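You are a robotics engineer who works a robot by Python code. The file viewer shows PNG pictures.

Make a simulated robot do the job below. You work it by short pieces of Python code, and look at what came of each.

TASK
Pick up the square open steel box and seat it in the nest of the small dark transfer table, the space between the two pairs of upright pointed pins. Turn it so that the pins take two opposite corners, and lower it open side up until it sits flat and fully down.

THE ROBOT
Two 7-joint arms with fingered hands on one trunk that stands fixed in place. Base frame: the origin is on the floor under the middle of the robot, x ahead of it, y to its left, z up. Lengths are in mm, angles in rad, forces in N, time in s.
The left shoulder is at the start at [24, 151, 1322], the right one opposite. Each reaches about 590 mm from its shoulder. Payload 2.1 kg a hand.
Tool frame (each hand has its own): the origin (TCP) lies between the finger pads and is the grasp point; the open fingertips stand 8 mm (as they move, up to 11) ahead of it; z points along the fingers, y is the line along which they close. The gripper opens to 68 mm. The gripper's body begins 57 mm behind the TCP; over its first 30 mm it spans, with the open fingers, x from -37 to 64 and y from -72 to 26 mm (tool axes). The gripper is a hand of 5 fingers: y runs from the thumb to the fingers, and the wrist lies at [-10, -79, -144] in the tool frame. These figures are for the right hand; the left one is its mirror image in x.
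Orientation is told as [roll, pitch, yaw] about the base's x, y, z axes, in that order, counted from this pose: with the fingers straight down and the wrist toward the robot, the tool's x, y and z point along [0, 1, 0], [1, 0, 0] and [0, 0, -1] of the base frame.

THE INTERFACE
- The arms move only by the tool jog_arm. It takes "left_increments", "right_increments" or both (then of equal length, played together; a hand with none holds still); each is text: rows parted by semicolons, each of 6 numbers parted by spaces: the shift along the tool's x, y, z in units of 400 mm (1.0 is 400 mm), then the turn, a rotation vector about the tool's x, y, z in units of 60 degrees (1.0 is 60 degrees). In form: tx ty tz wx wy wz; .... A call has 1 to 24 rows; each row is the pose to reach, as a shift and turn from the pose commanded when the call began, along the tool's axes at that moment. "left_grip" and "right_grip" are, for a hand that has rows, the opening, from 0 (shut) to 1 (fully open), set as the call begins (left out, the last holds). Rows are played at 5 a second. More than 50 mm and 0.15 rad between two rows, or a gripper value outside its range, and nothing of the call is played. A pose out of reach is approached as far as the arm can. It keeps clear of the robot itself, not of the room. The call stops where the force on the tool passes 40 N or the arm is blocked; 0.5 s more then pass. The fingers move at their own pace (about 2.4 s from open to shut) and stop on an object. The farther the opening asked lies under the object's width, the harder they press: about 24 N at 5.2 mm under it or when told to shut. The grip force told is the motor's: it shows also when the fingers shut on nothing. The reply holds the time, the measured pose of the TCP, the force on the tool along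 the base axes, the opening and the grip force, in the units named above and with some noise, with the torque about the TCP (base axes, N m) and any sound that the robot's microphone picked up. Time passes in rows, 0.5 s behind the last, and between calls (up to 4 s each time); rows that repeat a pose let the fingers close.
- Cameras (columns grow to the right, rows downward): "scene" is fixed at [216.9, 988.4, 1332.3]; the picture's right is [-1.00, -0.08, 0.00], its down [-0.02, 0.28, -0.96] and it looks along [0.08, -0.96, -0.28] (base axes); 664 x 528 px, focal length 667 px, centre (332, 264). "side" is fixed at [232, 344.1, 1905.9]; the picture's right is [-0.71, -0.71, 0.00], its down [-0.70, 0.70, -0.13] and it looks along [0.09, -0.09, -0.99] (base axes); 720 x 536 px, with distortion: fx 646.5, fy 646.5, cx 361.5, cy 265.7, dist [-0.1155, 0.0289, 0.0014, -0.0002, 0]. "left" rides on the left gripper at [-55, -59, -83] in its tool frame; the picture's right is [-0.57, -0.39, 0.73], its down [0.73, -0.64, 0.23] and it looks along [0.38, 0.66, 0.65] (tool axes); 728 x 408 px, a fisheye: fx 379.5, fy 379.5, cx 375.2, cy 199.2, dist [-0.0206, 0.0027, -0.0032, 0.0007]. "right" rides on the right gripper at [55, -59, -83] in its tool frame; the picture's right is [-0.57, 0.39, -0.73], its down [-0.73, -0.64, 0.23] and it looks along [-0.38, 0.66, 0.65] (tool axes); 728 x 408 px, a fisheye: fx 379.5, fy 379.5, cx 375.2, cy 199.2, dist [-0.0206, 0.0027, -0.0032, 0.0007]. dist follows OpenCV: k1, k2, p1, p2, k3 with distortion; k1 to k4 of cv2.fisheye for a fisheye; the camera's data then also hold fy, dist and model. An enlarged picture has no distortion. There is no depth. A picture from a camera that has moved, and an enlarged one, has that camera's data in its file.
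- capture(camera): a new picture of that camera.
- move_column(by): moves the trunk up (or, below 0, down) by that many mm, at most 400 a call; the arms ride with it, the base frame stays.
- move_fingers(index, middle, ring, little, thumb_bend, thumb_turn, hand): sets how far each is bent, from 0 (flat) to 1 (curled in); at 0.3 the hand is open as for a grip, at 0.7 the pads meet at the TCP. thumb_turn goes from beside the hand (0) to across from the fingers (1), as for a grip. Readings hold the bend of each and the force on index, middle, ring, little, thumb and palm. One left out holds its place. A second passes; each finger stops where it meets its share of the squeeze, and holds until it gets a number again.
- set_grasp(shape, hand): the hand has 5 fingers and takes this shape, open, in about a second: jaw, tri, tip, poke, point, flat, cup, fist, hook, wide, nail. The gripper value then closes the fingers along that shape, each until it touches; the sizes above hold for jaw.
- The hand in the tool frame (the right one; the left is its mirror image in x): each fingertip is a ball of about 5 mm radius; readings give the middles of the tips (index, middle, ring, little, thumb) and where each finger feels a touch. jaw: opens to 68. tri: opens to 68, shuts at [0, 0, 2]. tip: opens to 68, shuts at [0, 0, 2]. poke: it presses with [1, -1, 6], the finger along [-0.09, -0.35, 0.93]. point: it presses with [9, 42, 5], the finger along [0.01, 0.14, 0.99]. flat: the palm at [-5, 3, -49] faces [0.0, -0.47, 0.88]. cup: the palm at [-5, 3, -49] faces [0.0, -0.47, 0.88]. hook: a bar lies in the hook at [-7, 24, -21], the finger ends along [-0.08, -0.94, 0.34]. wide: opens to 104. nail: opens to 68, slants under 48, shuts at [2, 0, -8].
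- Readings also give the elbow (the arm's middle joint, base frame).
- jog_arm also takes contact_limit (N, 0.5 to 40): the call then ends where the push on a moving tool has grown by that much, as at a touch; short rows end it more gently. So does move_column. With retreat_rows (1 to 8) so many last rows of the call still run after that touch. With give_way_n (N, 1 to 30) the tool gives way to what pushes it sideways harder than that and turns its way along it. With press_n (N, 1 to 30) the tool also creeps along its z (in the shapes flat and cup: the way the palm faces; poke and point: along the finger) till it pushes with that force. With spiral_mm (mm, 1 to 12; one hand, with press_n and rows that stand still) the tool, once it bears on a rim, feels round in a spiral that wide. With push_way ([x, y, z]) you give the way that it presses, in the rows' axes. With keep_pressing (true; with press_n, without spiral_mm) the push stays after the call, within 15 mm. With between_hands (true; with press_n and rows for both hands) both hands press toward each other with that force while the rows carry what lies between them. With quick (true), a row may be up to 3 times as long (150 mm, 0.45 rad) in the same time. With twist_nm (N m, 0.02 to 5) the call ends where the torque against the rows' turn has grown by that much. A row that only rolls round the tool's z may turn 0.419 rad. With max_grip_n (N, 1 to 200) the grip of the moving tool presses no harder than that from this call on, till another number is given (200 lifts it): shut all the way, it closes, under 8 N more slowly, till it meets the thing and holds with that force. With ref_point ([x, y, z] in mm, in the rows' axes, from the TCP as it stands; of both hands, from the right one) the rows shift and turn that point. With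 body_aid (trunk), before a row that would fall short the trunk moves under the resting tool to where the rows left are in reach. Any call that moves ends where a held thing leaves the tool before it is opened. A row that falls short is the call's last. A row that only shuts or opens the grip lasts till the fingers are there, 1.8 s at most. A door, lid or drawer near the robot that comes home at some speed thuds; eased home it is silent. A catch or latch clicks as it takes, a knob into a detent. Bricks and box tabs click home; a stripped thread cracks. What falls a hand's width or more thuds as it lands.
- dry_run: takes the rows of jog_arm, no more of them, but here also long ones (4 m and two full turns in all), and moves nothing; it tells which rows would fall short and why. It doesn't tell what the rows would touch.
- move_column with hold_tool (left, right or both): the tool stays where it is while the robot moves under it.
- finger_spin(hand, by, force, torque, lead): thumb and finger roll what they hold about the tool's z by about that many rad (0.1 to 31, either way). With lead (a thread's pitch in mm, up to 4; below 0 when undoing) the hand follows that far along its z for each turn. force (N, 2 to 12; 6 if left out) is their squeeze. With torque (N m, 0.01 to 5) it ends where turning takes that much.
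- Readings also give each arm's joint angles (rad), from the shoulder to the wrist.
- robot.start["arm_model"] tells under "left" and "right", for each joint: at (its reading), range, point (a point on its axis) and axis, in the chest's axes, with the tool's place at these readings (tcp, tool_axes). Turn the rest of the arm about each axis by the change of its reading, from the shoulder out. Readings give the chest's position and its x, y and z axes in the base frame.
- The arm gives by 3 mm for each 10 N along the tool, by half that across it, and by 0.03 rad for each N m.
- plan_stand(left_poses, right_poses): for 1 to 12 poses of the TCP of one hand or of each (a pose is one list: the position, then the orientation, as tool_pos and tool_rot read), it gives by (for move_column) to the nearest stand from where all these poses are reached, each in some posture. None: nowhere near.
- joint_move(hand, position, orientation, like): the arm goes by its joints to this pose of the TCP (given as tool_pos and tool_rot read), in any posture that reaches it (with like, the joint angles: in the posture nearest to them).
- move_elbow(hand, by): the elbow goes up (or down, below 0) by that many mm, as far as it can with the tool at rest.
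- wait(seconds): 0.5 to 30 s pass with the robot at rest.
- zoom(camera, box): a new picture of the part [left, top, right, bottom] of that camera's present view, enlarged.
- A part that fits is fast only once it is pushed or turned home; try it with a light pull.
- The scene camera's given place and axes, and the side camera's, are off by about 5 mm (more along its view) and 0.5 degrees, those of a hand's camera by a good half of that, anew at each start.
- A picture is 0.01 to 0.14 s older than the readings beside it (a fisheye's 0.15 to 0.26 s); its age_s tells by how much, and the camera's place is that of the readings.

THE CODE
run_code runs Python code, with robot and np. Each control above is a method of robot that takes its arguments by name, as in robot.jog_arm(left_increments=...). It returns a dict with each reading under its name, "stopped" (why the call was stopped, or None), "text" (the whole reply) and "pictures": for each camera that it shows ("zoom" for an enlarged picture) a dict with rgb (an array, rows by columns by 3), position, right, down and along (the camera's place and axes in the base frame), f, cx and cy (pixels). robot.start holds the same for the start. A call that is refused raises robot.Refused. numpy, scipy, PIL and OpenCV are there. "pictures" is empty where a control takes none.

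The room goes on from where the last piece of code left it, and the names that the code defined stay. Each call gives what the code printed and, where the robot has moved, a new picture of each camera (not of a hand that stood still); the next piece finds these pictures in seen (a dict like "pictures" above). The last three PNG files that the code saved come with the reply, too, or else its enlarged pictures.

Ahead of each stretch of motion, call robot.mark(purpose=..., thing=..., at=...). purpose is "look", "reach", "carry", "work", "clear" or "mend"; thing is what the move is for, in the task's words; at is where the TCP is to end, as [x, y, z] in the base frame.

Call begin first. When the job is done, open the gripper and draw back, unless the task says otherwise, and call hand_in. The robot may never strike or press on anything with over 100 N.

Request:
begin()

```text
The code runs in /workdir/runs/start0.
t: 0.0
left_tool_pos: [219.5, 243.0, 1301.4]
left_tool_rot: [-0.003, -0.001, 0.0]
left_contact_force: [-0.3, -0.1, -0.1]
left_moment: [-0.01, -0.03, -0.02]
left_opening: 67.6
left_grasp_force: 0.1
left_shape: jaw
left_bend: [0.3, 0.3, 0.3, 0.3, 0.3, 0.97]
left_finger forces: [0.0, 0.0, 0.0, 0.0, 0.0, 0.1]
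left_fingertips: [[-3.3, 38.0, 2.4], [6.8, 38.7, 3.2], [17.9, 38.7, 0.6], [28.5, 37.1, -12.0], [-0.1, -39.4, 1.0]]
left_joint angles: [1.161, 1.852, -0.447, 2.44, 1.78, -1.424, 0.726]
left_elbow: [-14.2, 365.5, 1363.8]
right_tool_pos: [251.0, 37.3, 1229.8]
right_tool_rot: [0.001, 0.0, 0.003]
right_contact_force: [-0.1, -0.1, -0.9]
right_moment: [0.0, -0.01, 0.02]
right_opening: 68.1
right_grasp_force: 0.0
right_shape: jaw
right_bend: [0.3, 0.3, 0.3, 0.3, 0.3, 0.97]
right_finger forces: [0.0, 0.1, 0.0, 0.0, 0.0, 0.0]
right_fingertips: [[3.8, 38.4, 2.4], [-7.1, 39.2, 2.8], [-17.7, 39.0, -0.2], [-28.9, 37.1, -11.5], [0.2, -38.9, 0.2]]
right_joint angles: [1.988, 0.187, -1.607, 2.213, -1.82, 1.649, -1.121]
right_elbow: [227.8, -164.6, 1403.7]
trunk travel left (down, up): [-561.0, 342.0]
chest position: [7.9, 3.0, 1323.5]
chest axes: [[0.9997, 0.0, -0.0225], [0.0, 1.0, -0.0019], [0.0225, 0.0019, 0.9997]]
at 0 s; pictures: scene, right, left, side
```

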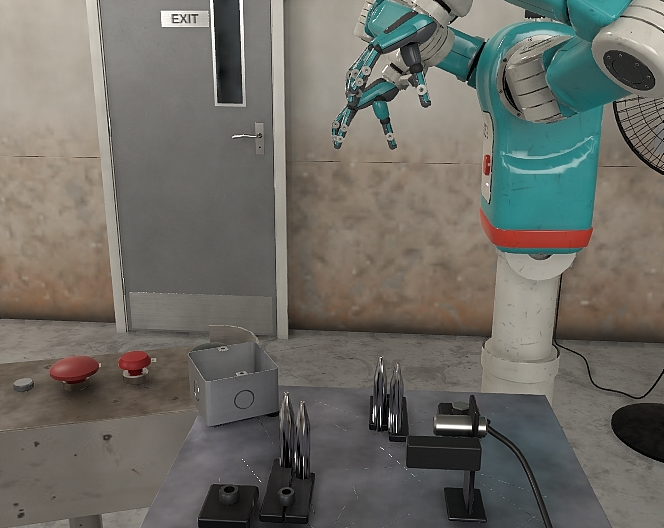

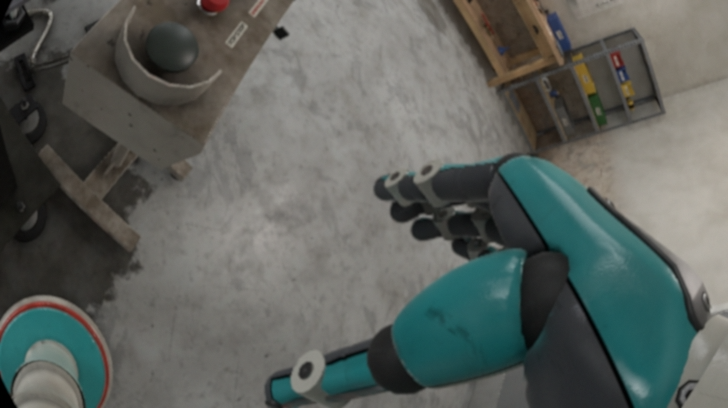

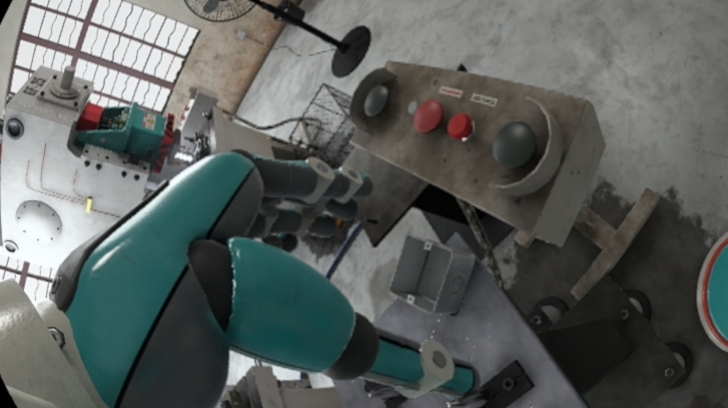

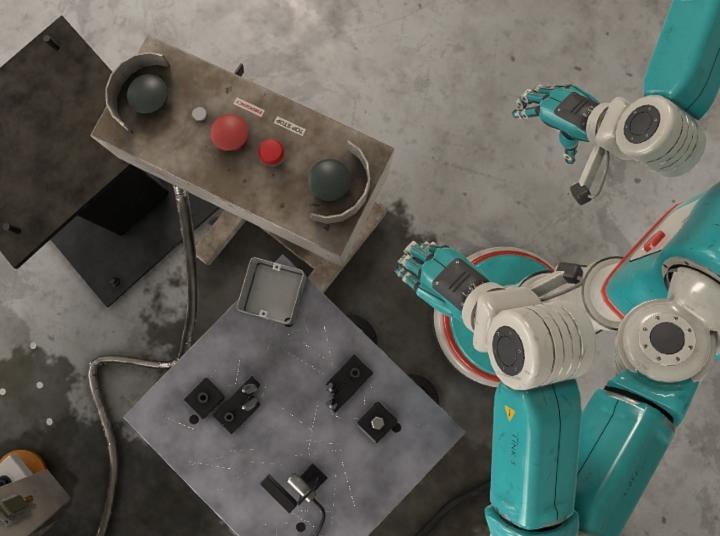

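```python
from PIL import Image
import json
print(robot.start.keys())
for k,v in robot.start['pictures'].items():
    print(k, {a:b for a,b in v.items() if a!='rgb'})
print(robot.start['arm_model'])
def save(p,name):
    Image.fromarray(p['rgb'].astype('uint8')).save(name)
z1=robot.zoom(camera='side',box=[220,240,320,340]); print(z1['text']); 
z1=z1['pictures']['zoom']; print({a:b for a,b in z1.items() if a!='rgb'}, z1['rgb'].shape)
z2=robot.zoom(camera='side',box=[170,330,410,510])['pictures']['zoom']
z3=robot.zoom(camera='scene',box=[170,320,300,440])['pictures']['zoom']
save(z1,'z1.png');save(z2,'z2.png');save(z3,'z3.png')
```

```text
dict_keys(['stopped', 'text', 't', 'left_tool_pos', 'left_tool_rot', 'left_contact_force', 'left_moment', 'left_opening', 'left_grasp_force', 'left_shape', 'left_bend', 'left_finger forces', 'left_fingertips', 'left_joint angles', 'left_elbow', 'right_tool_pos', 'right_tool_rot', 'right_contact_force', 'right_moment', 'right_opening', 'right_grasp_force', 'right_shape', 'right_bend', 'right_finger forces', 'right_fingertips', 'right_joint angles', 'right_elbow', 'trunk travel left (down, up)', 'chest position', 'chest axes', 'pictures', 'arm_model'])
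scene {'position': array([ 216.9,  988.4, 1332.3]), 'right': array([-0.9965, -0.0835,  0.    ]), 'down': array([-0.0236,  0.2815, -0.9593]), 'along': array([ 0.0801, -0.9559, -0.2825]), 'f': 666.7, 'cx': 332.0, 'cy': 264.0, 'age_s': 0.024}
right {'position': array([ 192.1,   94.1, 1313. ]), 'right': array([ 0.3884, -0.5656,  0.7275]), 'down': array([-0.6404, -0.7333, -0.2283]), 'along': array([ 0.6626, -0.3772, -0.6471]), 'f': 379.5, 'cx': 375.2, 'cy': 199.2, 'fy': 379.5, 'dist': array([-0.0206,  0.0027, -0.0032,  0.0007]), 'model': 'fisheye', 'age_s': 0.199}
left {'position': array([ 159.9,  186.7, 1382.8]), 'right': array([-0.3883, -0.5685, -0.7254]), 'down': array([-0.6409,  0.7322, -0.2308]), 'along': array([ 0.6623,  0.3752, -0.6485]), 'f': 379.5, 'cx': 375.2, 'cy': 199.2, 'fy': 379.5, 'dist': array([-0.0206,  0.0027, -0.0032,  0.0007]), 'model': 'fisheye', 'age_s': 0.175}
side {'position': array([ 232. ,  344.1, 1905.9]), 'right': array([-0.7073, -0.707 ,  0.    ]), 'down': array([-0.7013,  0.7015, -0.1268]), 'along': array([ 0.0896, -0.0897, -0.9919]), 'f': 646.5, 'cx': 361.5, 'cy': 265.7, 'fy': 646.5, 'dist': array([-0.1155,  0.0289,  0.0014, -0.0002,  0.    ]), 'model': 'radial', 'age_s': 0.042}
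{'left': {'at': [1.16099, 1.85197, -0.44628, 2.4398, 1.77954, -1.42436, 0.72536], 'range': [[-1.15192, 2.96706], [-0.40143, 2.56563], [-2.56563, 2.56563], [0.03491, 2.51327], [-2.86234, 2.86234], [-2.00713, 2.00713], [-3.00197, 3.00197]], 'point': [[16.7, 89.2, 0.4], [16.7, 148.3, 0.5], [0.0, 211.3, 7.8], [-20.3, 361.1, 41.7], [33.2, 336.8, 78.6], [125.2, 246.7, 125.7], [159.3, 246.8, 82.5]], 'axis': [[0.0, -1.0, -0.0019], [0.3961, -0.0017, 0.9182], [0.2548, -0.9605, -0.1117], [0.6247, 0.2517, -0.7391], [-0.6711, 0.657, -0.3435], [-0.52, -0.7474, -0.4136], [-0.6207, -0.002, 0.784]], 'slides': [False, False, False, False, False, False, False], 'tcp': [207.8, 237.2, -16.3], 'tool_axes': [[-0.0003, 1.0, 0.0024], [0.9997, 0.0002, 0.0239], [0.0239, 0.0024, -0.9997]]}, 'right': {'at': [1.98741, 0.1871, -1.60797, 2.2136, -1.81951, 1.64934, -1.12033], 'range': [[-1.15192, 2.96706], [-0.40143, 2.56563], [-2.56563, 2.56563], [0.03491, 2.51327], [-2.86234, 2.86234], [-2.00713, 2.00713], [-3.00197, 3.00197]], 'point': [[16.7, -94.2, 0.0], [16.7, -153.4, -0.1], [75.5, -165.6, 26.1], [217.4, -169.2, 88.3], [213.3, -100.2, 83.8], [159.8, 22.9, 55.8], [194.0, 23.1, 12.7]], 'axis': [[0.0, -1.0, -0.0019], [0.4069, 0.0017, -0.9135], [0.8975, -0.1867, 0.3995], [-0.4003, 0.0348, 0.9157], [-0.39, 0.8978, -0.2046], [-0.7051, -0.4341, -0.5607], [0.621, 0.0037, -0.7838]], 'slides': [False, False, False, False, False, False, False], 'tcp': [242.5, 33.4, -86.1], 'tool_axes': [[-0.0011, 1.0, 0.0038], [0.9997, 0.001, 0.0242], [0.0242, 0.0038, -0.9997]]}}
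5.37 times; it has an f, cx and cy of its own
{'position': array([ 232. ,  344.1, 1905.9]), 'right': array([-0.7073, -0.707 ,  0.    ]), 'down': array([-0.7013,  0.7015, -0.1268]), 'along': array([ 0.0896, -0.0897, -0.9919]), 'f': 3468.7, 'cx': 853.4, 'cy': 138.8, 'age_s': 0.042} (540, 720, 3)
at 0 s; pictures: z1.png, z2.png, z3.png
```

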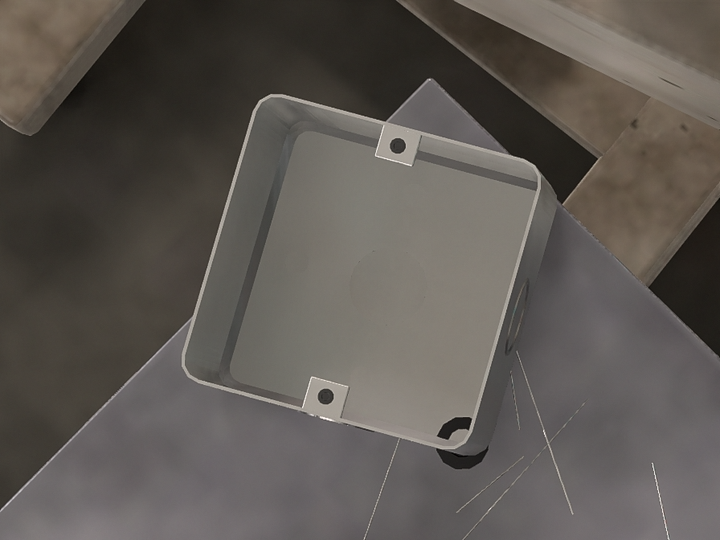

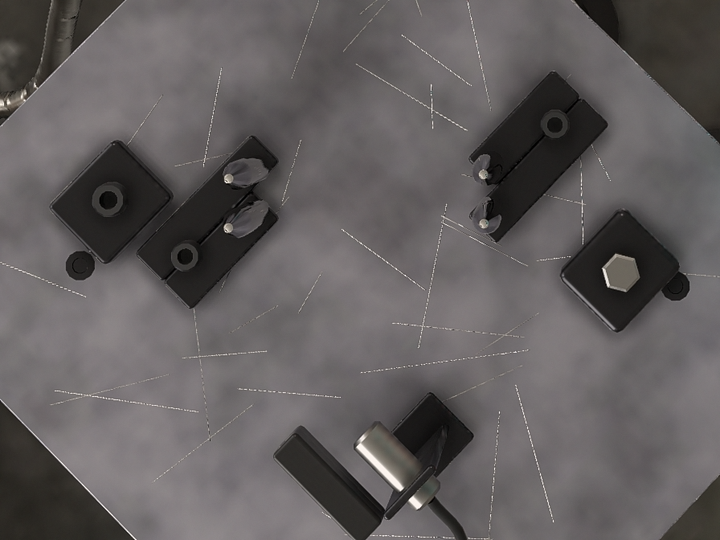

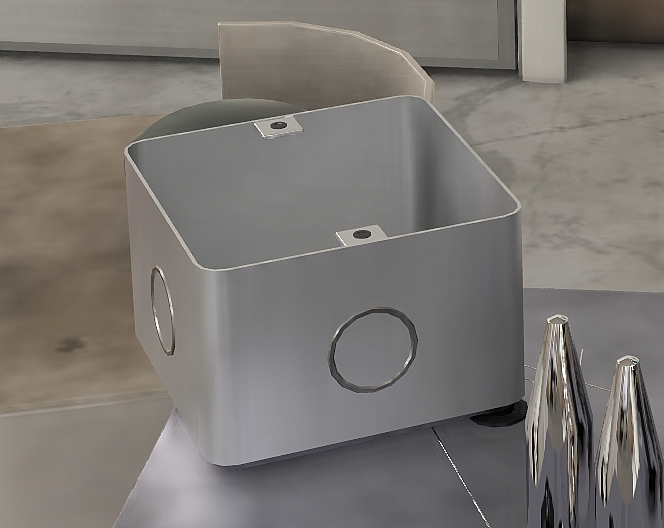

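```python
def zm(cam,box):
    return robot.zoom(camera=cam,box=box)['pictures']['zoom']
z4=zm('scene',[240,385,350,528]); z5=zm('scene',[340,345,450,455]); z6=zm('scene',[130,320,600,528])
for z in (z4,z5,z6): print({a:b for a,b in z.items() if a in('f','cx','cy')})
save(z4,'z4.png');save(z5,'z5.png');save(z6,'z6.png')
```

```text
{'f': 2461.7, 'cx': 468.6, 'cy': -446.8}
{'f': 3200.2, 'cx': 29.6, 'cy': -388.8}
{'f': 941.9, 'cx': 285.4, 'cy': 155.0}
at 0 s; pictures: z4.png, z5.png, z6.png
```

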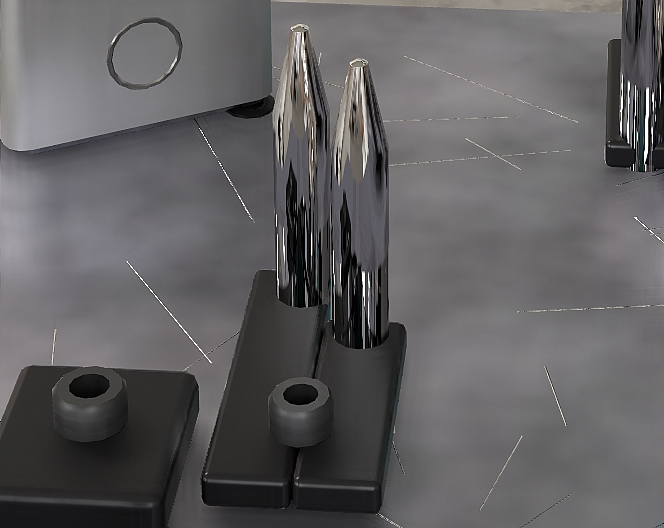

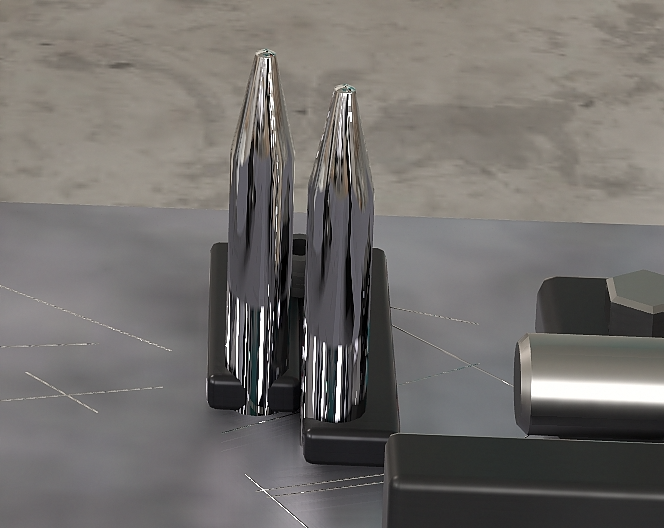

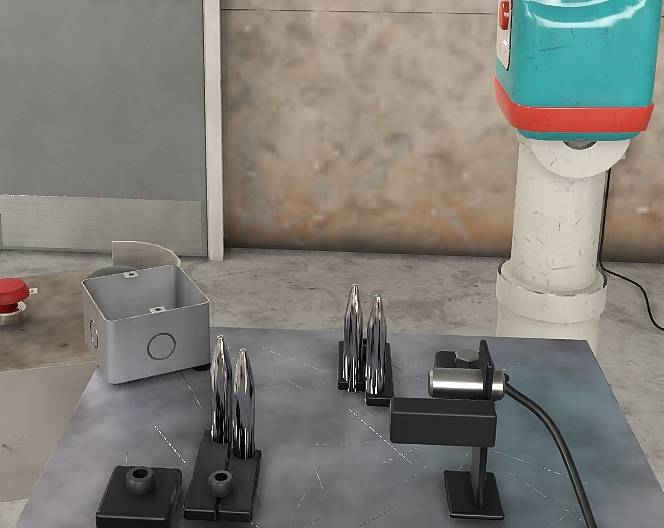

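```python
z7=zm('side',[195,355,285,445]); z8=zm('side',[300,345,390,435]); z9=zm('left',[370,210,500,340])
for z in (z7,z8,z9): print({a:b for a,b in z.items() if a!='rgb'})
save(z7,'z7.png');save(z8,'z8.png');save(z9,'z9.png')
```

```text
{'position': array([ 232. ,  344.1, 1905.9]), 'right': array([-0.7073, -0.707 ,  0.    ]), 'down': array([-0.7013,  0.7015, -0.1268]), 'along': array([ 0.0896, -0.0897, -0.9919]), 'f': 3776.4, 'cx': 1077.8, 'cy': -523.1, 'age_s': 0.042}
{'position': array([ 232. ,  344.1, 1905.9]), 'right': array([-0.7073, -0.707 ,  0.    ]), 'down': array([-0.7013,  0.7015, -0.1268]), 'along': array([ 0.0896, -0.0897, -0.9919]), 'f': 3825.9, 'cx': 458.5, 'cy': -469.8, 'age_s': 0.042}
{'position': array([ 159.9,  186.7, 1382.8]), 'right': array([-0.3883, -0.5685, -0.7254]), 'down': array([-0.6409,  0.7322, -0.2308]), 'along': array([ 0.6623,  0.3752, -0.6485]), 'f': 1923.8, 'cx': 30.4, 'cy': -55.1, 'age_s': 0.175}
at 0 s; pictures: z7.png, z8.png, z9.png
```

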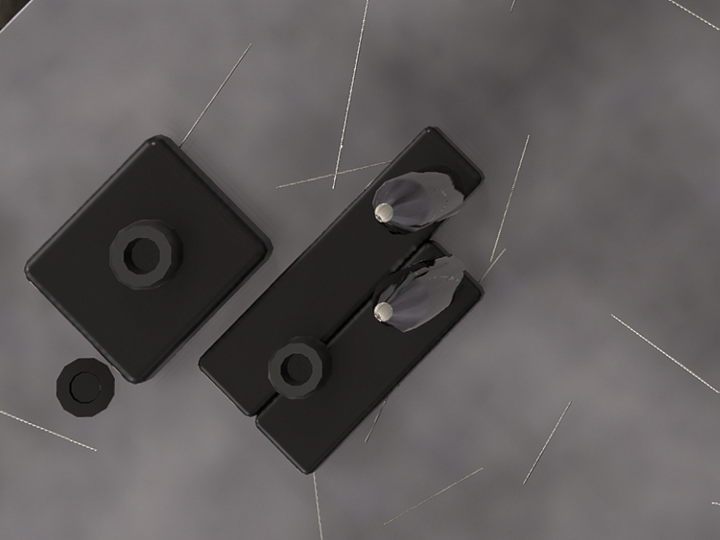

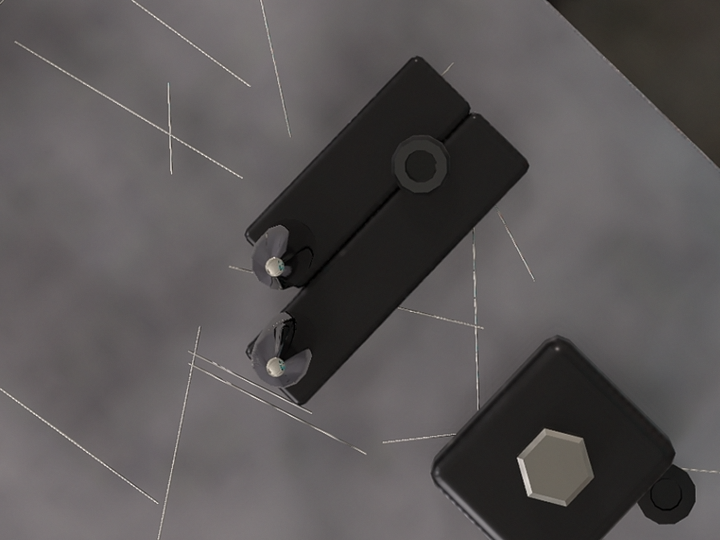

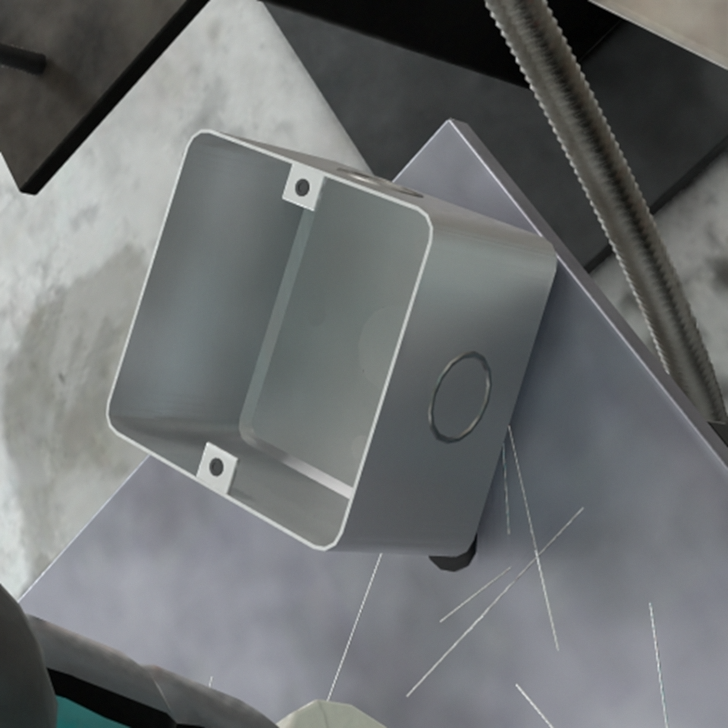

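```python
from scipy.optimize import least_squares
from scipy.spatial.transform import Rotation as Rot
np.set_printoptions(precision=2,suppress=True,linewidth=150)
def ray(p,u,v):
    d=p['along']+p['right']*(u-p['cx'])/p['f']+p['down']*(v-p['cy'])/p['f']
    return np.array(p['position'],float),d/np.linalg.norm(d)
def tri(obs):
    A=np.zeros((3,3));b=np.zeros(3)
    rs=[ray(*o) for o in obs]
    for o,d in rs:
        M=np.eye(3)-np.outer(d,d);A+=M;b+=M@o
    X=np.linalg.solve(A,b)
    return X,[round(float(np.linalg.norm(np.cross(X-o,d))),2) for o,d in rs]
def onz(p,u,v,z):
    o,d=ray(p,u,v);return o+d*(z-o[2])/d[2]
pts={'lugA':[(z1,397.5,146),(z3,278.5,125.5),(z9,302,187.5)],
'lugB':[(z1,325.5,396.5),(z3,362,234),(z9,216.5,467)],
'tc':[(z1,430,78),(z9,452,119)],
'P1':[(z7,383,212),(z4,300,28)],'P2':[(z7,383,312),(z4,358.5,62)],
'P3':[(z8,274,267),(z5,265.5,52)],'P4':[(z8,276,367),(z5,345,88)],
's1':[(z1,573,514),(z9,558,650),(z4,254,222)],
's2':[(z1,652,463),(z9,650,603),(z4,404,57)],
's3':[(z1,585,403),(z9,583,508)],
's4':[(z1,457,512),(z9,440,622)],
's5':[(z1,523,457),(z9,510,567)],
's6':[(z7,251,44),(z4,127,261)],
'bolt1':[(z7,296,368),(z4,301,394)],
'bolt2':[(z7,140,256),(z4,90,385)],
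's7':[(z8,242,178),(z5,172,351),(z4,578,122)],
's8':[(z8,170,133),(z5,63,386)],
}
for k,o in pts.items(): print(k,*tri(o))
```

```text
lugA [ 386.61  350.39 1048.52] [2.91, 0.88, 2.47]
lugB [ 354.14  406.38 1048.31] [3.16, 0.92, 2.69]
tc [402.62 331.72 998.85] [2.73, 2.73]
P1 [ 298.67  489.07 1071.79] [1.61, 1.61]
P2 [ 283.36  503.83 1071.75] [1.52, 1.52]
P3 [ 220.86  409.29 1072.2 ] [1.83, 1.83]
P4 [ 205.54  423.85 1071.81] [1.88, 1.88]
s1 [308.78 395.89 966.22] [15.39, 10.07, 16.93]
s2 [288.59 361.64 998.05] [3.22, 2.58, 0.97]
s3 [312.34 362.07 999.77] [2.31, 2.31]
s4 [ 314.77  405.41 1002.52] [2.96, 2.96]
s5 [ 313.13  383.37 1002.08] [2.72, 2.72]
s6 [ 346.63  493.32 1012.71] [8.3, 8.3]
bolt1 [ 292.19  538.52 1010.94] [1.6, 1.6]
bolt2 [ 336.05  545.52 1015.51] [1.4, 1.4]
s7 [ 238.34  405.51 1003.75] [3.35, 1.69, 1.66]
s8 [259.81 410.58 997.59] [1.31, 1.31]
at 0 s; pictures: none, as the robot has not moved
```

```python
zr=1048.5
E={'top':[(283,96),(527,161)],'right':[(540,183),(472,432)],'bot':[(450,447),(195,380)],'left':[(183,358),(256,108)]}
L={}
for k,(a,b) in E.items():
    A=onz(z1,*a,zr);B=onz(z1,*b,zr);L[k]=(A,B);d=B-A
    print(k,A,B,np.degrees(np.arctan2(d[1],d[0])))
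def dl(P,l):
    d=l[1]-l[0];d/=np.linalg.norm(d);return np.linalg.norm(np.cross(P-l[0],d))
print(dl(L['top'][0],L['bot']),dl(L['top'][1],L['bot']),dl(L['left'][0],L['right']),dl(L['left'][1],L['right']))
a=onz(z1,397.5,146,zr);b=onz(z1,325.5,396.5,zr);print(a,b,(a+b)/2,np.linalg.norm(a-b),np.degrees(np.arctan2(*(b-a)[[1,0]])))
P=[onz(z7,383,212,1072),onz(z7,383,312,1072),onz(z8,274,267,1072),onz(z8,276,367,1072)]
print(np.array(P),np.mean(P,0))
# pin diameter
print(56/z4['f']*np.dot(np.array([283,504,1030])-z4['position'],z4['along']), 64/z5['f']*np.dot(np.array([221,409,1030])-z5['position'],z5['along']))
za=zm('scene',[320,50,450,160]); zb=zm('side',[385,225,475,305]); zc=zm('side',[500,70,600,170])
save(za,'za.png');save(zb,'zb.png');save(zc,'zc.png')
```

```text
top [ 417.76  359.6  1048.5 ] [ 362.99  327.96 1048.5 ] -149.98622472882175
right [ 356.76  329.53 1048.5 ] [ 324.44  384.58 1048.5 ] 120.42298864365829
bot [ 325.63  390.98 1048.5 ] [ 382.01  424.02 1048.5 ] 30.366398710475675
left [ 388.05  422.36 1048.5 ] [ 420.34  366.46 1048.5 ] -59.984342895932166
73.65129212976599 73.2620356515585 73.98559034485541 73.52657324863891
[ 388.51  348.14 1048.5 ] [ 356.28  404.05 1048.5 ] [ 372.39  376.1  1048.5 ] 64.530994804783 119.96009766777702
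[[ 300.27  489.23 1072.  ]
 [ 284.86  503.94 1072.  ]
 [ 222.69  409.32 1072.  ]
 [ 207.42  423.8  1072.  ]] [ 253.81  456.58 1072.  ]
12.596583629199333 12.7907329791888
at 0 s; pictures: za.png, zb.png, zc.png
```

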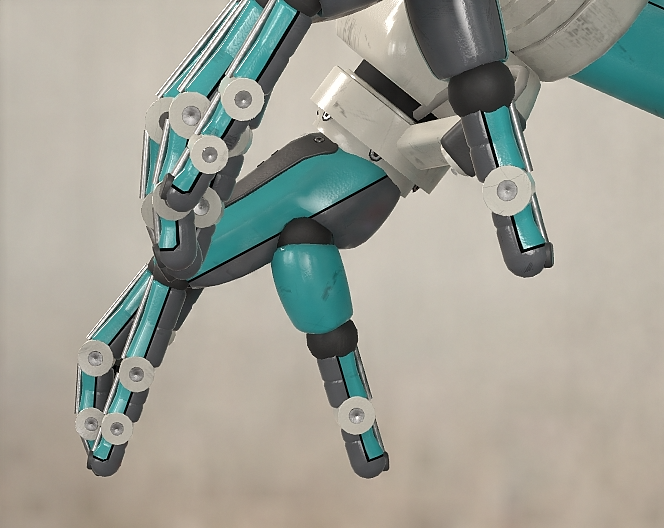

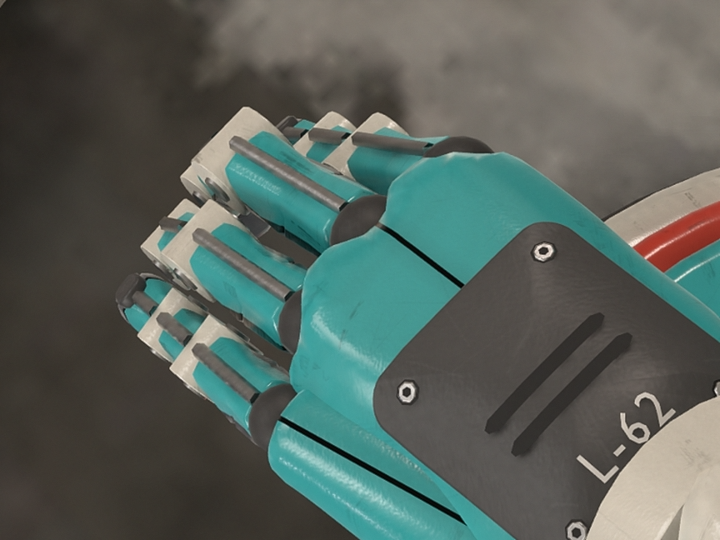

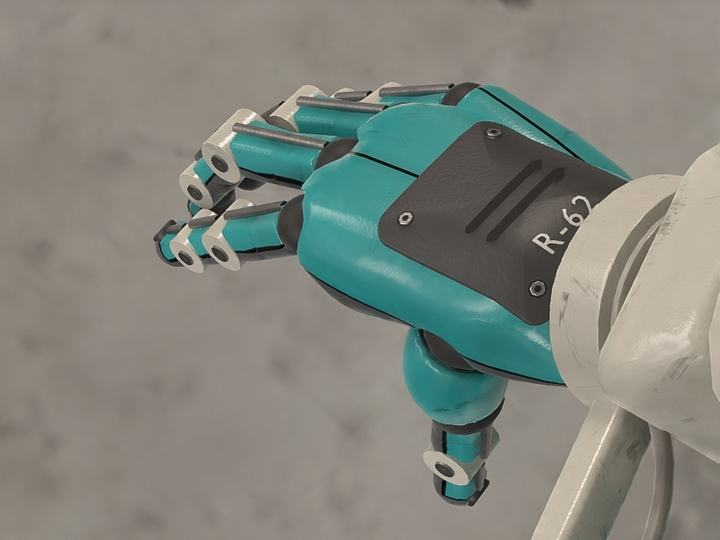

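```python
R0=np.array([[0,1,0],[1,0,0],[0,0,-1.]]).T
def Rof(rpy): return Rot.from_euler('xyz',rpy).as_matrix()@R0
def proj(p,X):
    d=np.array(X)-p['position'];z=d@p['along']
    return np.array([p['cx']+p['f']*(d@p['right'])/z,p['cy']+p['f']*(d@p['down'])/z]).T
S=robot.start
for h in('left','right'):
    T=np.array(S[h+'_tool_pos'])+np.array(S[h+'_fingertips'])@Rof(S[h+'_tool_rot']).T
    print(h,T,'\n',proj(za,T),'\n',proj(zb if h=='left' else zc,T))
for n,(z,c) in {'b1':(z7,[(430,126),(485,176),(253,416),(198,365)]),'b2':(z7,[(432,238),(485,290),(308,475),(255,422)]),'b3':(z8,[(416,56),(470,106),(296,290),(244,236)]),'b4':(z8,[(476,113),(530,165),(298,405),(245,353)])}.items():
    print(n,np.array([onz(z,*q,1007) for q in c])[:,:2]-[253.8,456.6])
print(robot.plan_stand(left_poses=[[372,377,1040,0,0,np.radians(30)],[372,377,1140,0,0,np.radians(30)],[254,457,1140,0,0,np.radians(91)],[254,457,1040,0,0,np.radians(91)]]))
zd=zm('scene',[325,75,415,160]); ze=zm('scene',[335,10,455,125]); zf=zm('left',[180,130,500,408])
save(zd,'zd.png');save(ze,'ze.png');save(zf,'zf.png')
```

```text
left [[ 257.5   239.69 1299.05]
 [ 258.2   249.79 1298.22]
 [ 258.2   260.9  1300.79]
 [ 256.59  271.54 1313.35]
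 [ 180.1   242.9  1300.36]] 
 [[174.51 237.09]
 [168.91 242.93]
 [166.2  233.36]
 [171.28 175.9 ]
 [518.06 233.05]] 
 [[292.95 174.56]
 [238.88 222.  ]
 [184.91 274.91]
 [144.94 325.93]
 [675.55 578.07]]
right [[ 289.39   41.22 1227.4 ]
 [ 290.22   30.32 1226.99]
 [ 290.05   19.72 1229.98]
 [ 288.19    8.5  1241.27]
 [ 212.1    37.38 1229.6 ]] 
 [[100.92 456.73]
 [100.93 454.03]
 [104.21 440.08]
 [113.25 398.47]
 [364.94 450.17]] 
 [[188.02 250.18]
 [219.85 213.28]
 [258.29 174.52]
 [315.93 123.33]
 [472.64 485.23]]
b1 [[58.35 22.42]
 [40.88 21.31]
 [39.41 97.56]
 [56.9  98.64]]
b2 [[39.35 39.97]
 [21.97 39.48]
 [20.65 97.74]
 [38.09 98.17]]
b3 [[ -20.84  -99.53]
 [ -37.87 -100.27]
 [ -39.15  -42.11]
 [ -21.91  -42.25]]
b4 [[ -39.99 -100.12]
 [ -57.28 -100.54]
 [ -57.97  -24.13]
 [ -40.98  -23.76]]
{'stopped': None, 'text': 'by: -100.0', 'by': -100.0, 'pictures': {}}
at 0 s; pictures: scene, side, zd.png, ze.png, zf.png
```

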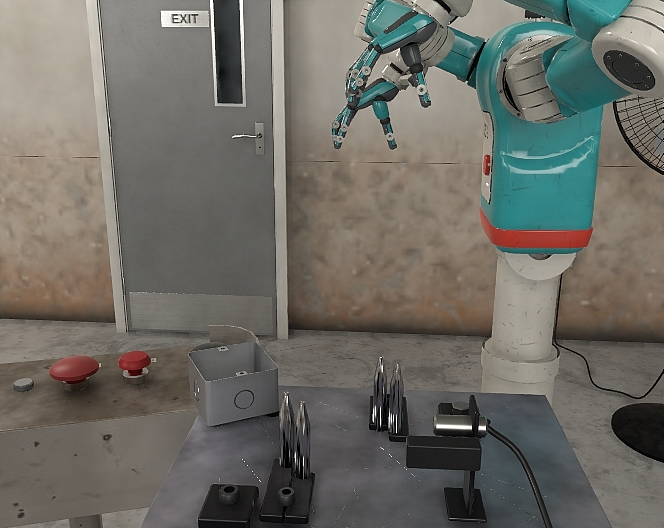

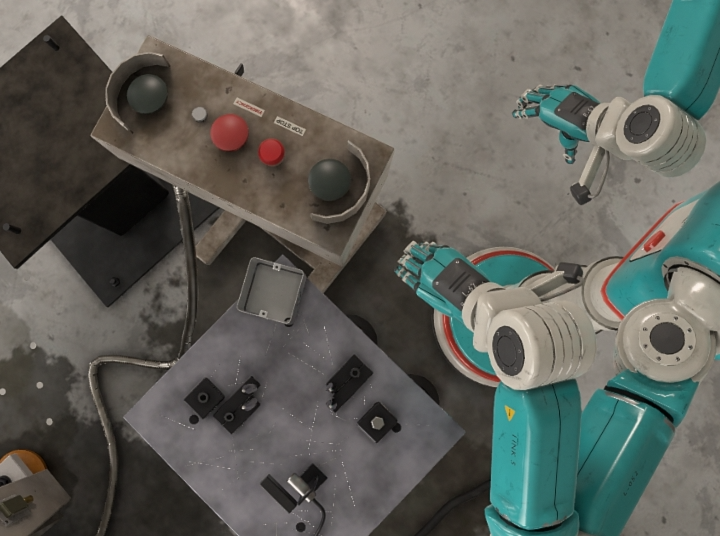

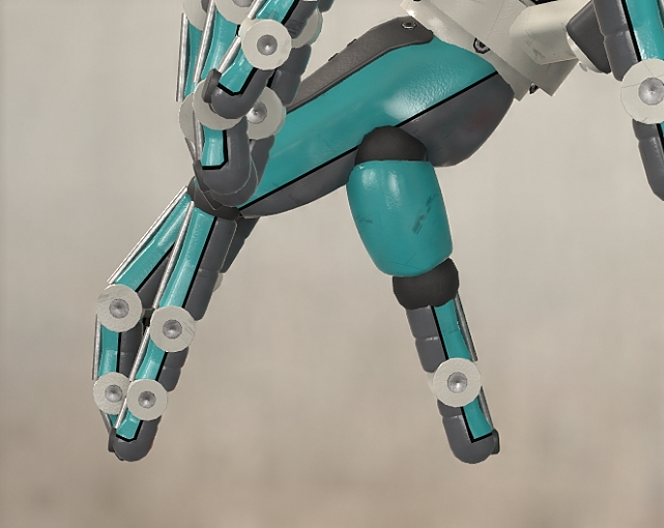

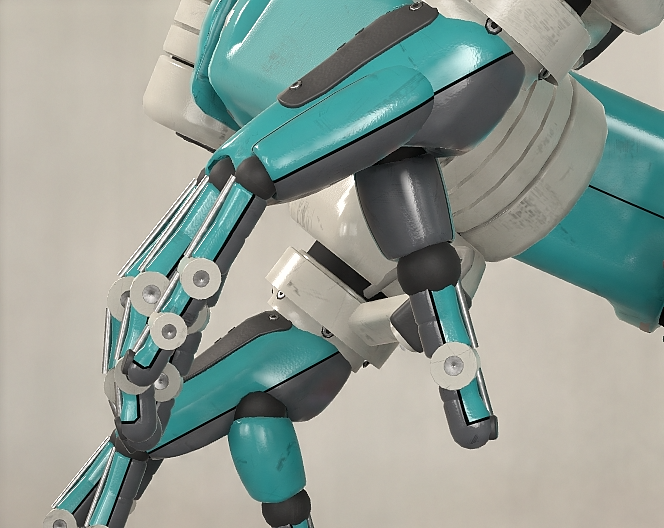

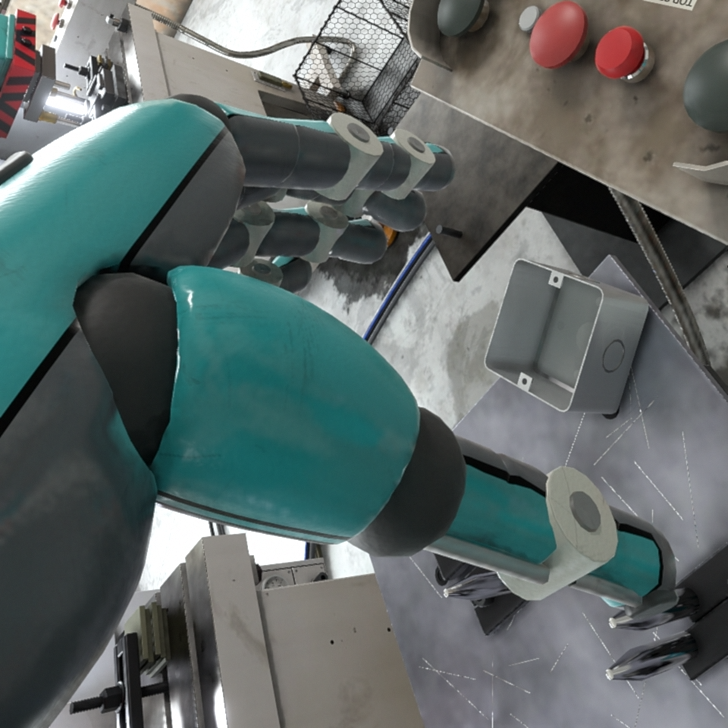

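```python
def rows(p0,Rc,poses):
    out=[]
    for p,R in poses:
        t=Rc.T@(np.array(p)-p0)/400
        w=Rot.from_matrix(Rc.T@R).as_rotvec()/(np.pi/3)
        out.append(' '.join('%.5f'%v for v in (*t,*w)))
    return '; '.join(out)
def Y(deg): return Rof([0,0,np.radians(deg)])
p0=np.array(S['left_tool_pos']);Rc=Rof(S['left_tool_rot'])
for a,b in((30,91),(30,1),(120,91)):
    r=robot.dry_run(left_increments=rows(p0,Rc,[([372,377,1110],Y(a)),([372,377,1038],Y(a)),([372,377,1130],Y(a)),([254,457,1130],Y(b)),([254,457,1038],Y(b))]))
    print(a,b,r['text'])
zg=zm('left',[420,360,490,408]); zh=zm('left',[350,360,420,408])
save(zg,'zg.png');save(zh,'zh.png')
```

```text
30 91 every row is in reach
left fingertips at the last pose, as now bent (base frame): [[254.0, 494.0, 1036.0], [243.0, 494.0, 1035.0], [232.0, 494.0, 1038.0], [222.0, 492.0, 1050.0], [252.0, 416.0, 1036.0]]
30 1 every row is in reach
left fingertips at the last pose, as now bent (base frame): [[289.0, 452.0, 1036.0], [290.0, 463.0, 1035.0], [290.0, 474.0, 1038.0], [288.0, 484.0, 1050.0], [212.0, 455.0, 1037.0]]
120 91 left hand would fall short: row 2 (row 2: the arm is stretched; short by 13.0 mm and 0.0 rad; another posture of the arm reaches the last pose; with body_aid the robot looks for a place from which the rows are in reach)
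left fingertips at the last pose, as now bent (base frame): [[254.0, 494.0, 1036.0], [243.0, 494.0, 1035.0], [232.0, 494.0, 1038.0], [222.0, 492.0, 1050.0], [252.0, 416.0, 1036.0]]
at 0 s; pictures: scene, side, zg.png, zh.png
```

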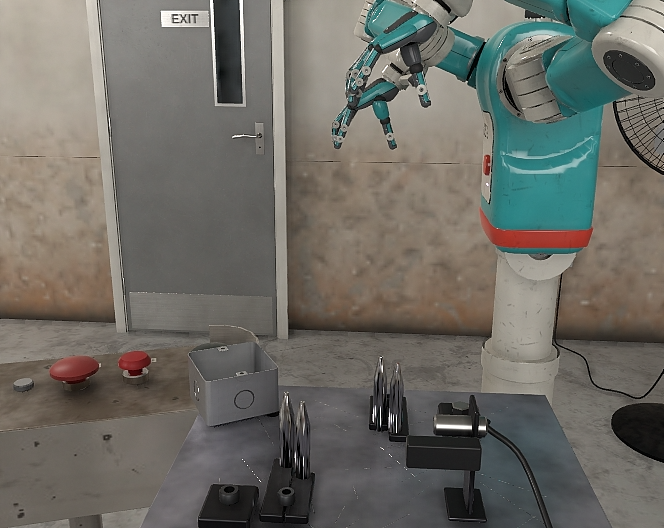

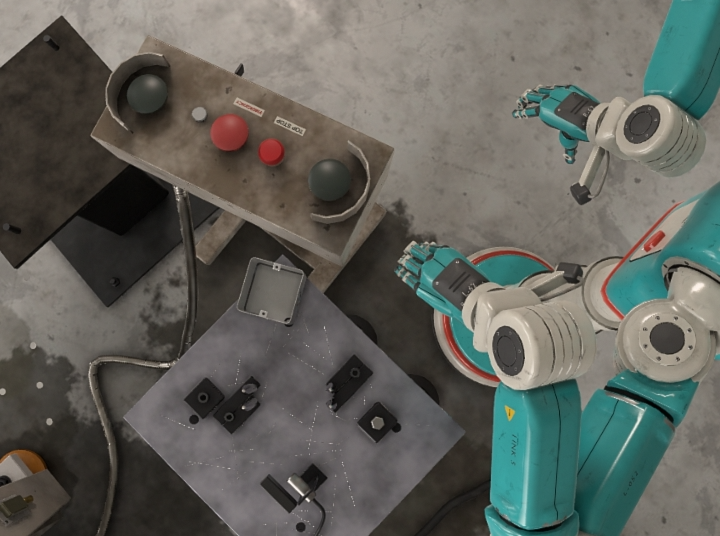

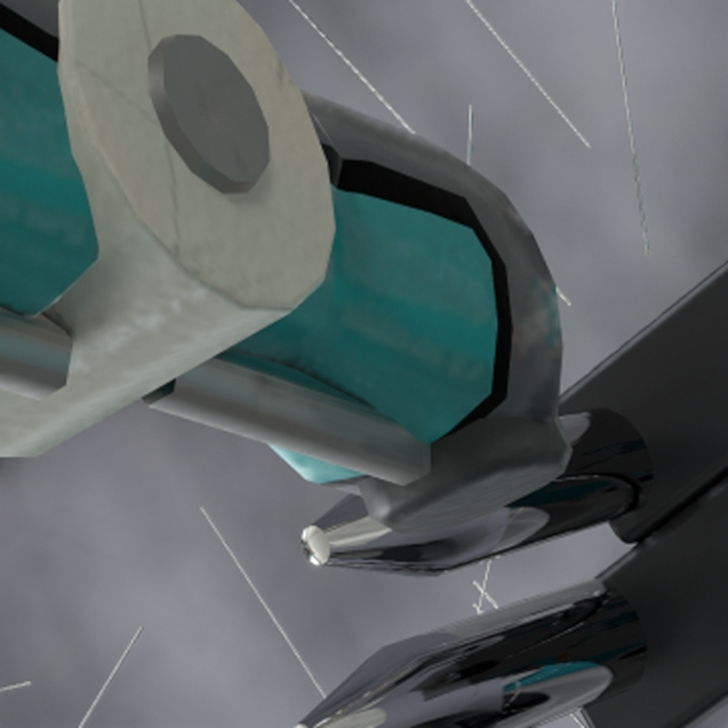

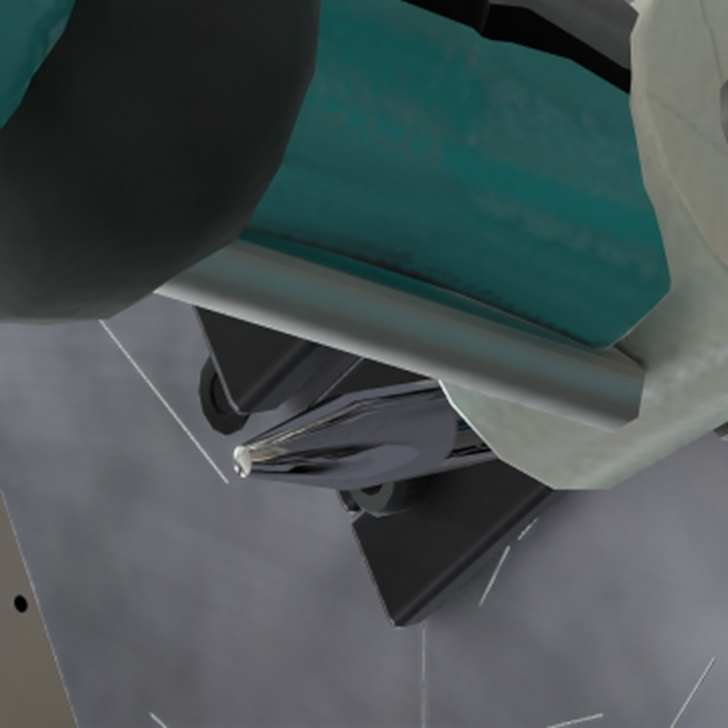

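```python
for z in (z1,z2,z7,z8,zb,zc): z['cam']='side';z['view']=None
for z in (z3,z4,z5,z6,za,zd,ze): z['cam']='scene';z['view']=None
for z in (z9,zf,zg,zh): z['cam']='left';z['view']=0
OBS={'lugA':[(z1,397.5,146),(z3,278.5,125.5),(z9,302,187.5)],
'lugB':[(z1,325.5,396.5),(z3,362,234),(z9,216.5,467)],
'tc':[(z1,430,79),(z9,451,120)],
'P1':[(z7,383,212),(z4,300,28)],'P2':[(z7,383,312),(z4,358.5,62),(zh,241,461)],
'P3':[(z8,274,267),(z5,265.5,52),(zg,314,546)],'P4':[(z8,276,367),(z5,345,88),(zf,610,673)],
's1':[(z1,573,514),(z9,558,650)],
's2':[(z1,652,463),(z9,650,603),(z4,404,57)],
's3':[(z1,585,403),(z9,583,508)],
's4':[(z1,457,512),(z9,440,622)],
's5':[(z1,523,457),(z9,510,567)],
'bolt1':[(z7,296,368),(z4,301,394)],
'bolt2':[(z7,140,256),(z4,90,385)],
}
def tips(r,h): return np.array(r[h+'_tool_pos'])+np.array(r[h+'_fingertips'])@Rof(r[h+'_tool_rot']).T
KN=[(tips(S,'left')[4],ze,471,427,4),(tips(S,'right')[4],zd,472,441,4),(tips(S,'right')[0],zd,131,441,4),
    (tips(S,'right')[4],zc,457,484,5),(tips(S,'right')[0],zc,177,246,5)]
def cam_corr(p,cc,vv):
    M=np.array([p['right'],p['down'],p['along']]).T
    c=cc[p['cam']].copy()
    if p['view'] is not None: c=c+vv[p['view']]
    q=dict(p);M2=M@Rot.from_rotvec(c[3:]).as_matrix()
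    q['position']=p['position']+M@c[:3];q['right'],q['down'],q['along']=M2.T
    return q
def BA(nv,extra=None):
    names=list(OBS);cams=['scene','side','left']
    x0=np.concatenate([np.zeros(18+6*nv)]+[tri(OBS[n])[0] for n in names])
    def un(x):
        s=np.array([1,1,1,1e-3,1e-3,1e-3])
        cc={c:x[6*i:6*i+6]*s for i,c in enumerate(cams)}
        vv=[x[18+6*i:24+6*i]*s for i in range(nv)]
        X={n:x[18+6*nv+3*i:21+6*nv+3*i] for i,n in enumerate(names)}
        return cc,vv,X
    def res(x):
        cc,vv,X=un(x);r=[]
        for c in cams:
            k=0.6 if c=='left' else 1
            r+=list(cc[c]/(k*np.array([3.5,3.5,6,.006,.006,.006])))
        for v in vv: r+=list(v/np.array([.3,.3,.3,.0015,.0015,.0015]))
        for n in names:
            for p,u,v in OBS[n]:
                r+=list((proj(cam_corr(p,cc,vv),X[n])-[u,v])/(2.5 if n[0] in 'st' else 1.))
        for Xk,p,u,v,s in KN: r+=list((proj(cam_corr(p,cc,vv),Xk)-[u,v])/s)
        for g in (['P1','P2','P3','P4'],['lugA','lugB'],[n for n in names if n[0]=='s']):
            zz=np.array([X[n][2] for n in g]);r+=list((zz-zz.mean())/0.15)
        if extra: r+=extra(cc,vv,X)
        return np.array(r)
    s=least_squares(res,x0,loss='soft_l1',f_scale=2)
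    cov=np.linalg.inv(s.jac.T@s.jac);sd=np.sqrt(np.diag(cov))
    cc,vv,X=un(s.x)
    print('cost',s.cost,len(s.fun)-len(x0))
    for c in cams: print(c,cc[c][:3],np.degrees(cc[c][3:]))
    for i,n in enumerate(names): print(n,X[n],sd[18+6*nv+3*i:21+6*nv+3*i],[round(float(np.linalg.norm(proj(cam_corr(p,cc,vv),X[n])-[u,v])),1) for p,u,v in OBS[n]])
    print([proj(cam_corr(p,cc,vv),Xk)-[u,v] for Xk,p,u,v,s in KN])
    print('box',(X['lugA']+X['lugB'])/2,np.linalg.norm(X['lugA']-X['lugB']),np.degrees(np.arctan2(*(X['lugB']-X['lugA'])[[1,0]]))-90)
    d=X['P1']+X['P2']-X['P3']-X['P4']
    print('nest',sum(X['P%d'%i] for i in(1,2,3,4))/4,np.degrees(np.arctan2(d[1],d[0]))-45)
    return cc,vv,X
cc,vv,X=BA(1)
```

```text
cost 7.974302305071472 47
scene [-0.48 -4.7   0.44] [-0.13  0.02 -0.29]
side [ 0.14  0.93 -6.89] [-0.13  0.07 -0.17]
left [ 0.13 -1.24 -1.97] [ 0.13 -0.02  0.05]
lugA [ 385.65  350.18 1050.56] [1.18 1.46 1.4 ] [0.1, 0.1, 0.2]
lugB [ 353.1   406.28 1050.55] [1.17 1.65 1.41] [0.1, 0.3, 0.4]
tc [401.6  331.95 999.52] [1.51 1.56 2.38] [0.2, 0.2]
P1 [ 296.38  491.36 1076.64] [1.19 1.97 1.4 ] [0.3, 0.5]
P2 [ 281.04  506.08 1076.68] [1.18 2.04 1.4 ] [0.4, 0.7, 0.2]
P3 [ 218.92  411.07 1076.76] [0.99 1.64 1.37] [0.2, 0.5, 0.3]
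P4 [ 203.65  425.49 1076.64] [1.   1.71 1.38] [0.4, 0.3, 1.2]
s1 [ 292.48  385.31 1000.6 ] [1.15 1.67 1.69] [0.5, 0.5]
s2 [ 287.32  361.31 1000.59] [1.09 1.56 1.68] [0.3, 0.2, 0.1]
s3 [ 311.09  362.07 1000.58] [1.18 1.59 1.69] [2.6, 2.3]
s4 [ 314.12  406.54 1000.6 ] [1.23 1.75 1.69] [0.9, 0.8]
s5 [ 312.4   384.16 1000.6 ] [1.2  1.67 1.69] [0.4, 0.4]
bolt1 [ 289.55  540.73 1016.39] [1.34 2.24 1.67] [0.2, 0.2]
bolt2 [ 333.24  547.93 1020.84] [1.41 2.26 1.67] [0.2, 0.2]
[array([-1.8 , -6.23]), array([ 0.49, -1.37]), array([-0.51,  5.3 ]), array([ 1.87, -1.89]), array([1.04, 2.28])]
box [ 369.37  378.23 1050.55] 64.85159472402097 30.123925532898966
nest [ 250.    458.5  1076.68] 1.095159495869801
at 0 s; pictures: none, as the robot has not moved
```

```python
from scipy.spatial.transform import Slerp
def ease(t): return t*t*(3-2*t)
def bez(P,t):
    P=[np.array(p,float) for p in P]
    while len(P)>1: P=[a*(1-t)+b*t for a,b in zip(P[:-1],P[1:])]
    return P[0]
def slerp(Ra,Rb,t): return Ra@Rot.from_rotvec(Rot.from_matrix(Ra.T@Rb).as_rotvec()*t).as_matrix()
def show(r):
    print('stopped:',r['stopped'],'t',r['t'])
    for k in r:
        if k.startswith('left') or k.startswith('chest p') or 'sound' in k: print(' ',k,r[k])
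def cur(r): return np.array(r['left_tool_pos'],float),Rof(r['left_tool_rot'])
Rg=Y(30.1); boxc=np.array([369.4,378.2,1050.5])
hov=boxc-3*Rg[:,0]+[0,0,30]
robot.mark(purpose='reach',thing='square open steel box',at=[float(hov[0]),float(hov[1]),1038.0])
r=robot.set_grasp(shape='wide',hand='left'); show(r)
p0,Rc=cur(r)
N=13
poses=[(bez([p0,hov+[0,0,110],hov],ease(i/N)),slerp(Rc,Rg,ease(min(1,i/(N-2))))) for i in range(1,N+1)]
print(max(np.linalg.norm(a[0]-b[0]) for a,b in zip(poses[:-1],poses[1:])))
d=robot.dry_run(left_increments=rows(p0,Rc,poses));print(d['text'])
if 'every row' in d['text']:
    r=robot.jog_arm(left_increments=rows(p0,Rc,poses),left_grip=1.0); show(r)
```

```text
stopped: None t 0.9
  left_tool_pos [219.1, 243.2, 1301.7]
  left_tool_rot [-0.003, -0.001, 0.0]
  left_contact_force [0.2, 0.8, -0.4]
  left_moment [0.0, 0.0, 0.02]
  left_opening 94.9
  left_grasp_force 0.1
  left_shape wide
  left_bend [0.11, 0.15, 0.13, 0.02, 0.0, 1.0]
  left_finger forces [0.0, 0.1, 0.0, 0.1, 0.1, 0.0]
  left_fingertips [[-3.8, 55.0, -7.1], [7.7, 56.3, -9.7], [18.1, 55.2, -9.7], [30.4, 50.0, -22.8], [-0.1, -55.2, -10.2]]
  left_joint angles [1.162, 1.854, -0.447, 2.438, 1.784, -1.424, 0.723]
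  left_elbow [-14.2, 365.5, 1363.8]
  chest position [7.9, 3.0, 1323.5]
38.12700935984176
every row is in reach
left fingertips at the last pose, as now bent (base frame): [[418.0, 398.0, 1087.0], [413.0, 408.0, 1088.0], [407.0, 417.0, 1090.0], [397.0, 425.0, 1102.0], [320.0, 346.0, 1090.0]]
stopped: None t 4.8
  left_tool_pos [368.8, 373.6, 1079.9]
  left_tool_rot [0.006, 0.002, 0.523]
  left_contact_force [0.1, 0.1, 0.1]
  left_moment [0.01, -0.03, -0.02]
  left_opening 96.1
  left_grasp_force 0.1
  left_shape wide
  left_bend [0.07, 0.14, 0.11, 0.0, 0.0, 1.0]
  left_finger forces [0.0, 0.1, 0.1, 0.0, 0.1, 0.0]
  left_fingertips [[-3.7, 57.9, -10.6], [6.8, 56.2, -9.6], [17.4, 57.2, -11.9], [29.6, 51.6, -24.4], [-0.1, -55.2, -10.2]]
  left_joint angles [0.707, 1.251, -0.871, 1.511, 0.822, -0.951, 0.913]
  left_elbow [91.5, 351.3, 1267.6]
  left joints allow a turn about the tool's z of [1.222, -1.571]
  chest position [9.5, 3.4, 1322.0]
at 5 s; pictures: scene, left, side
```

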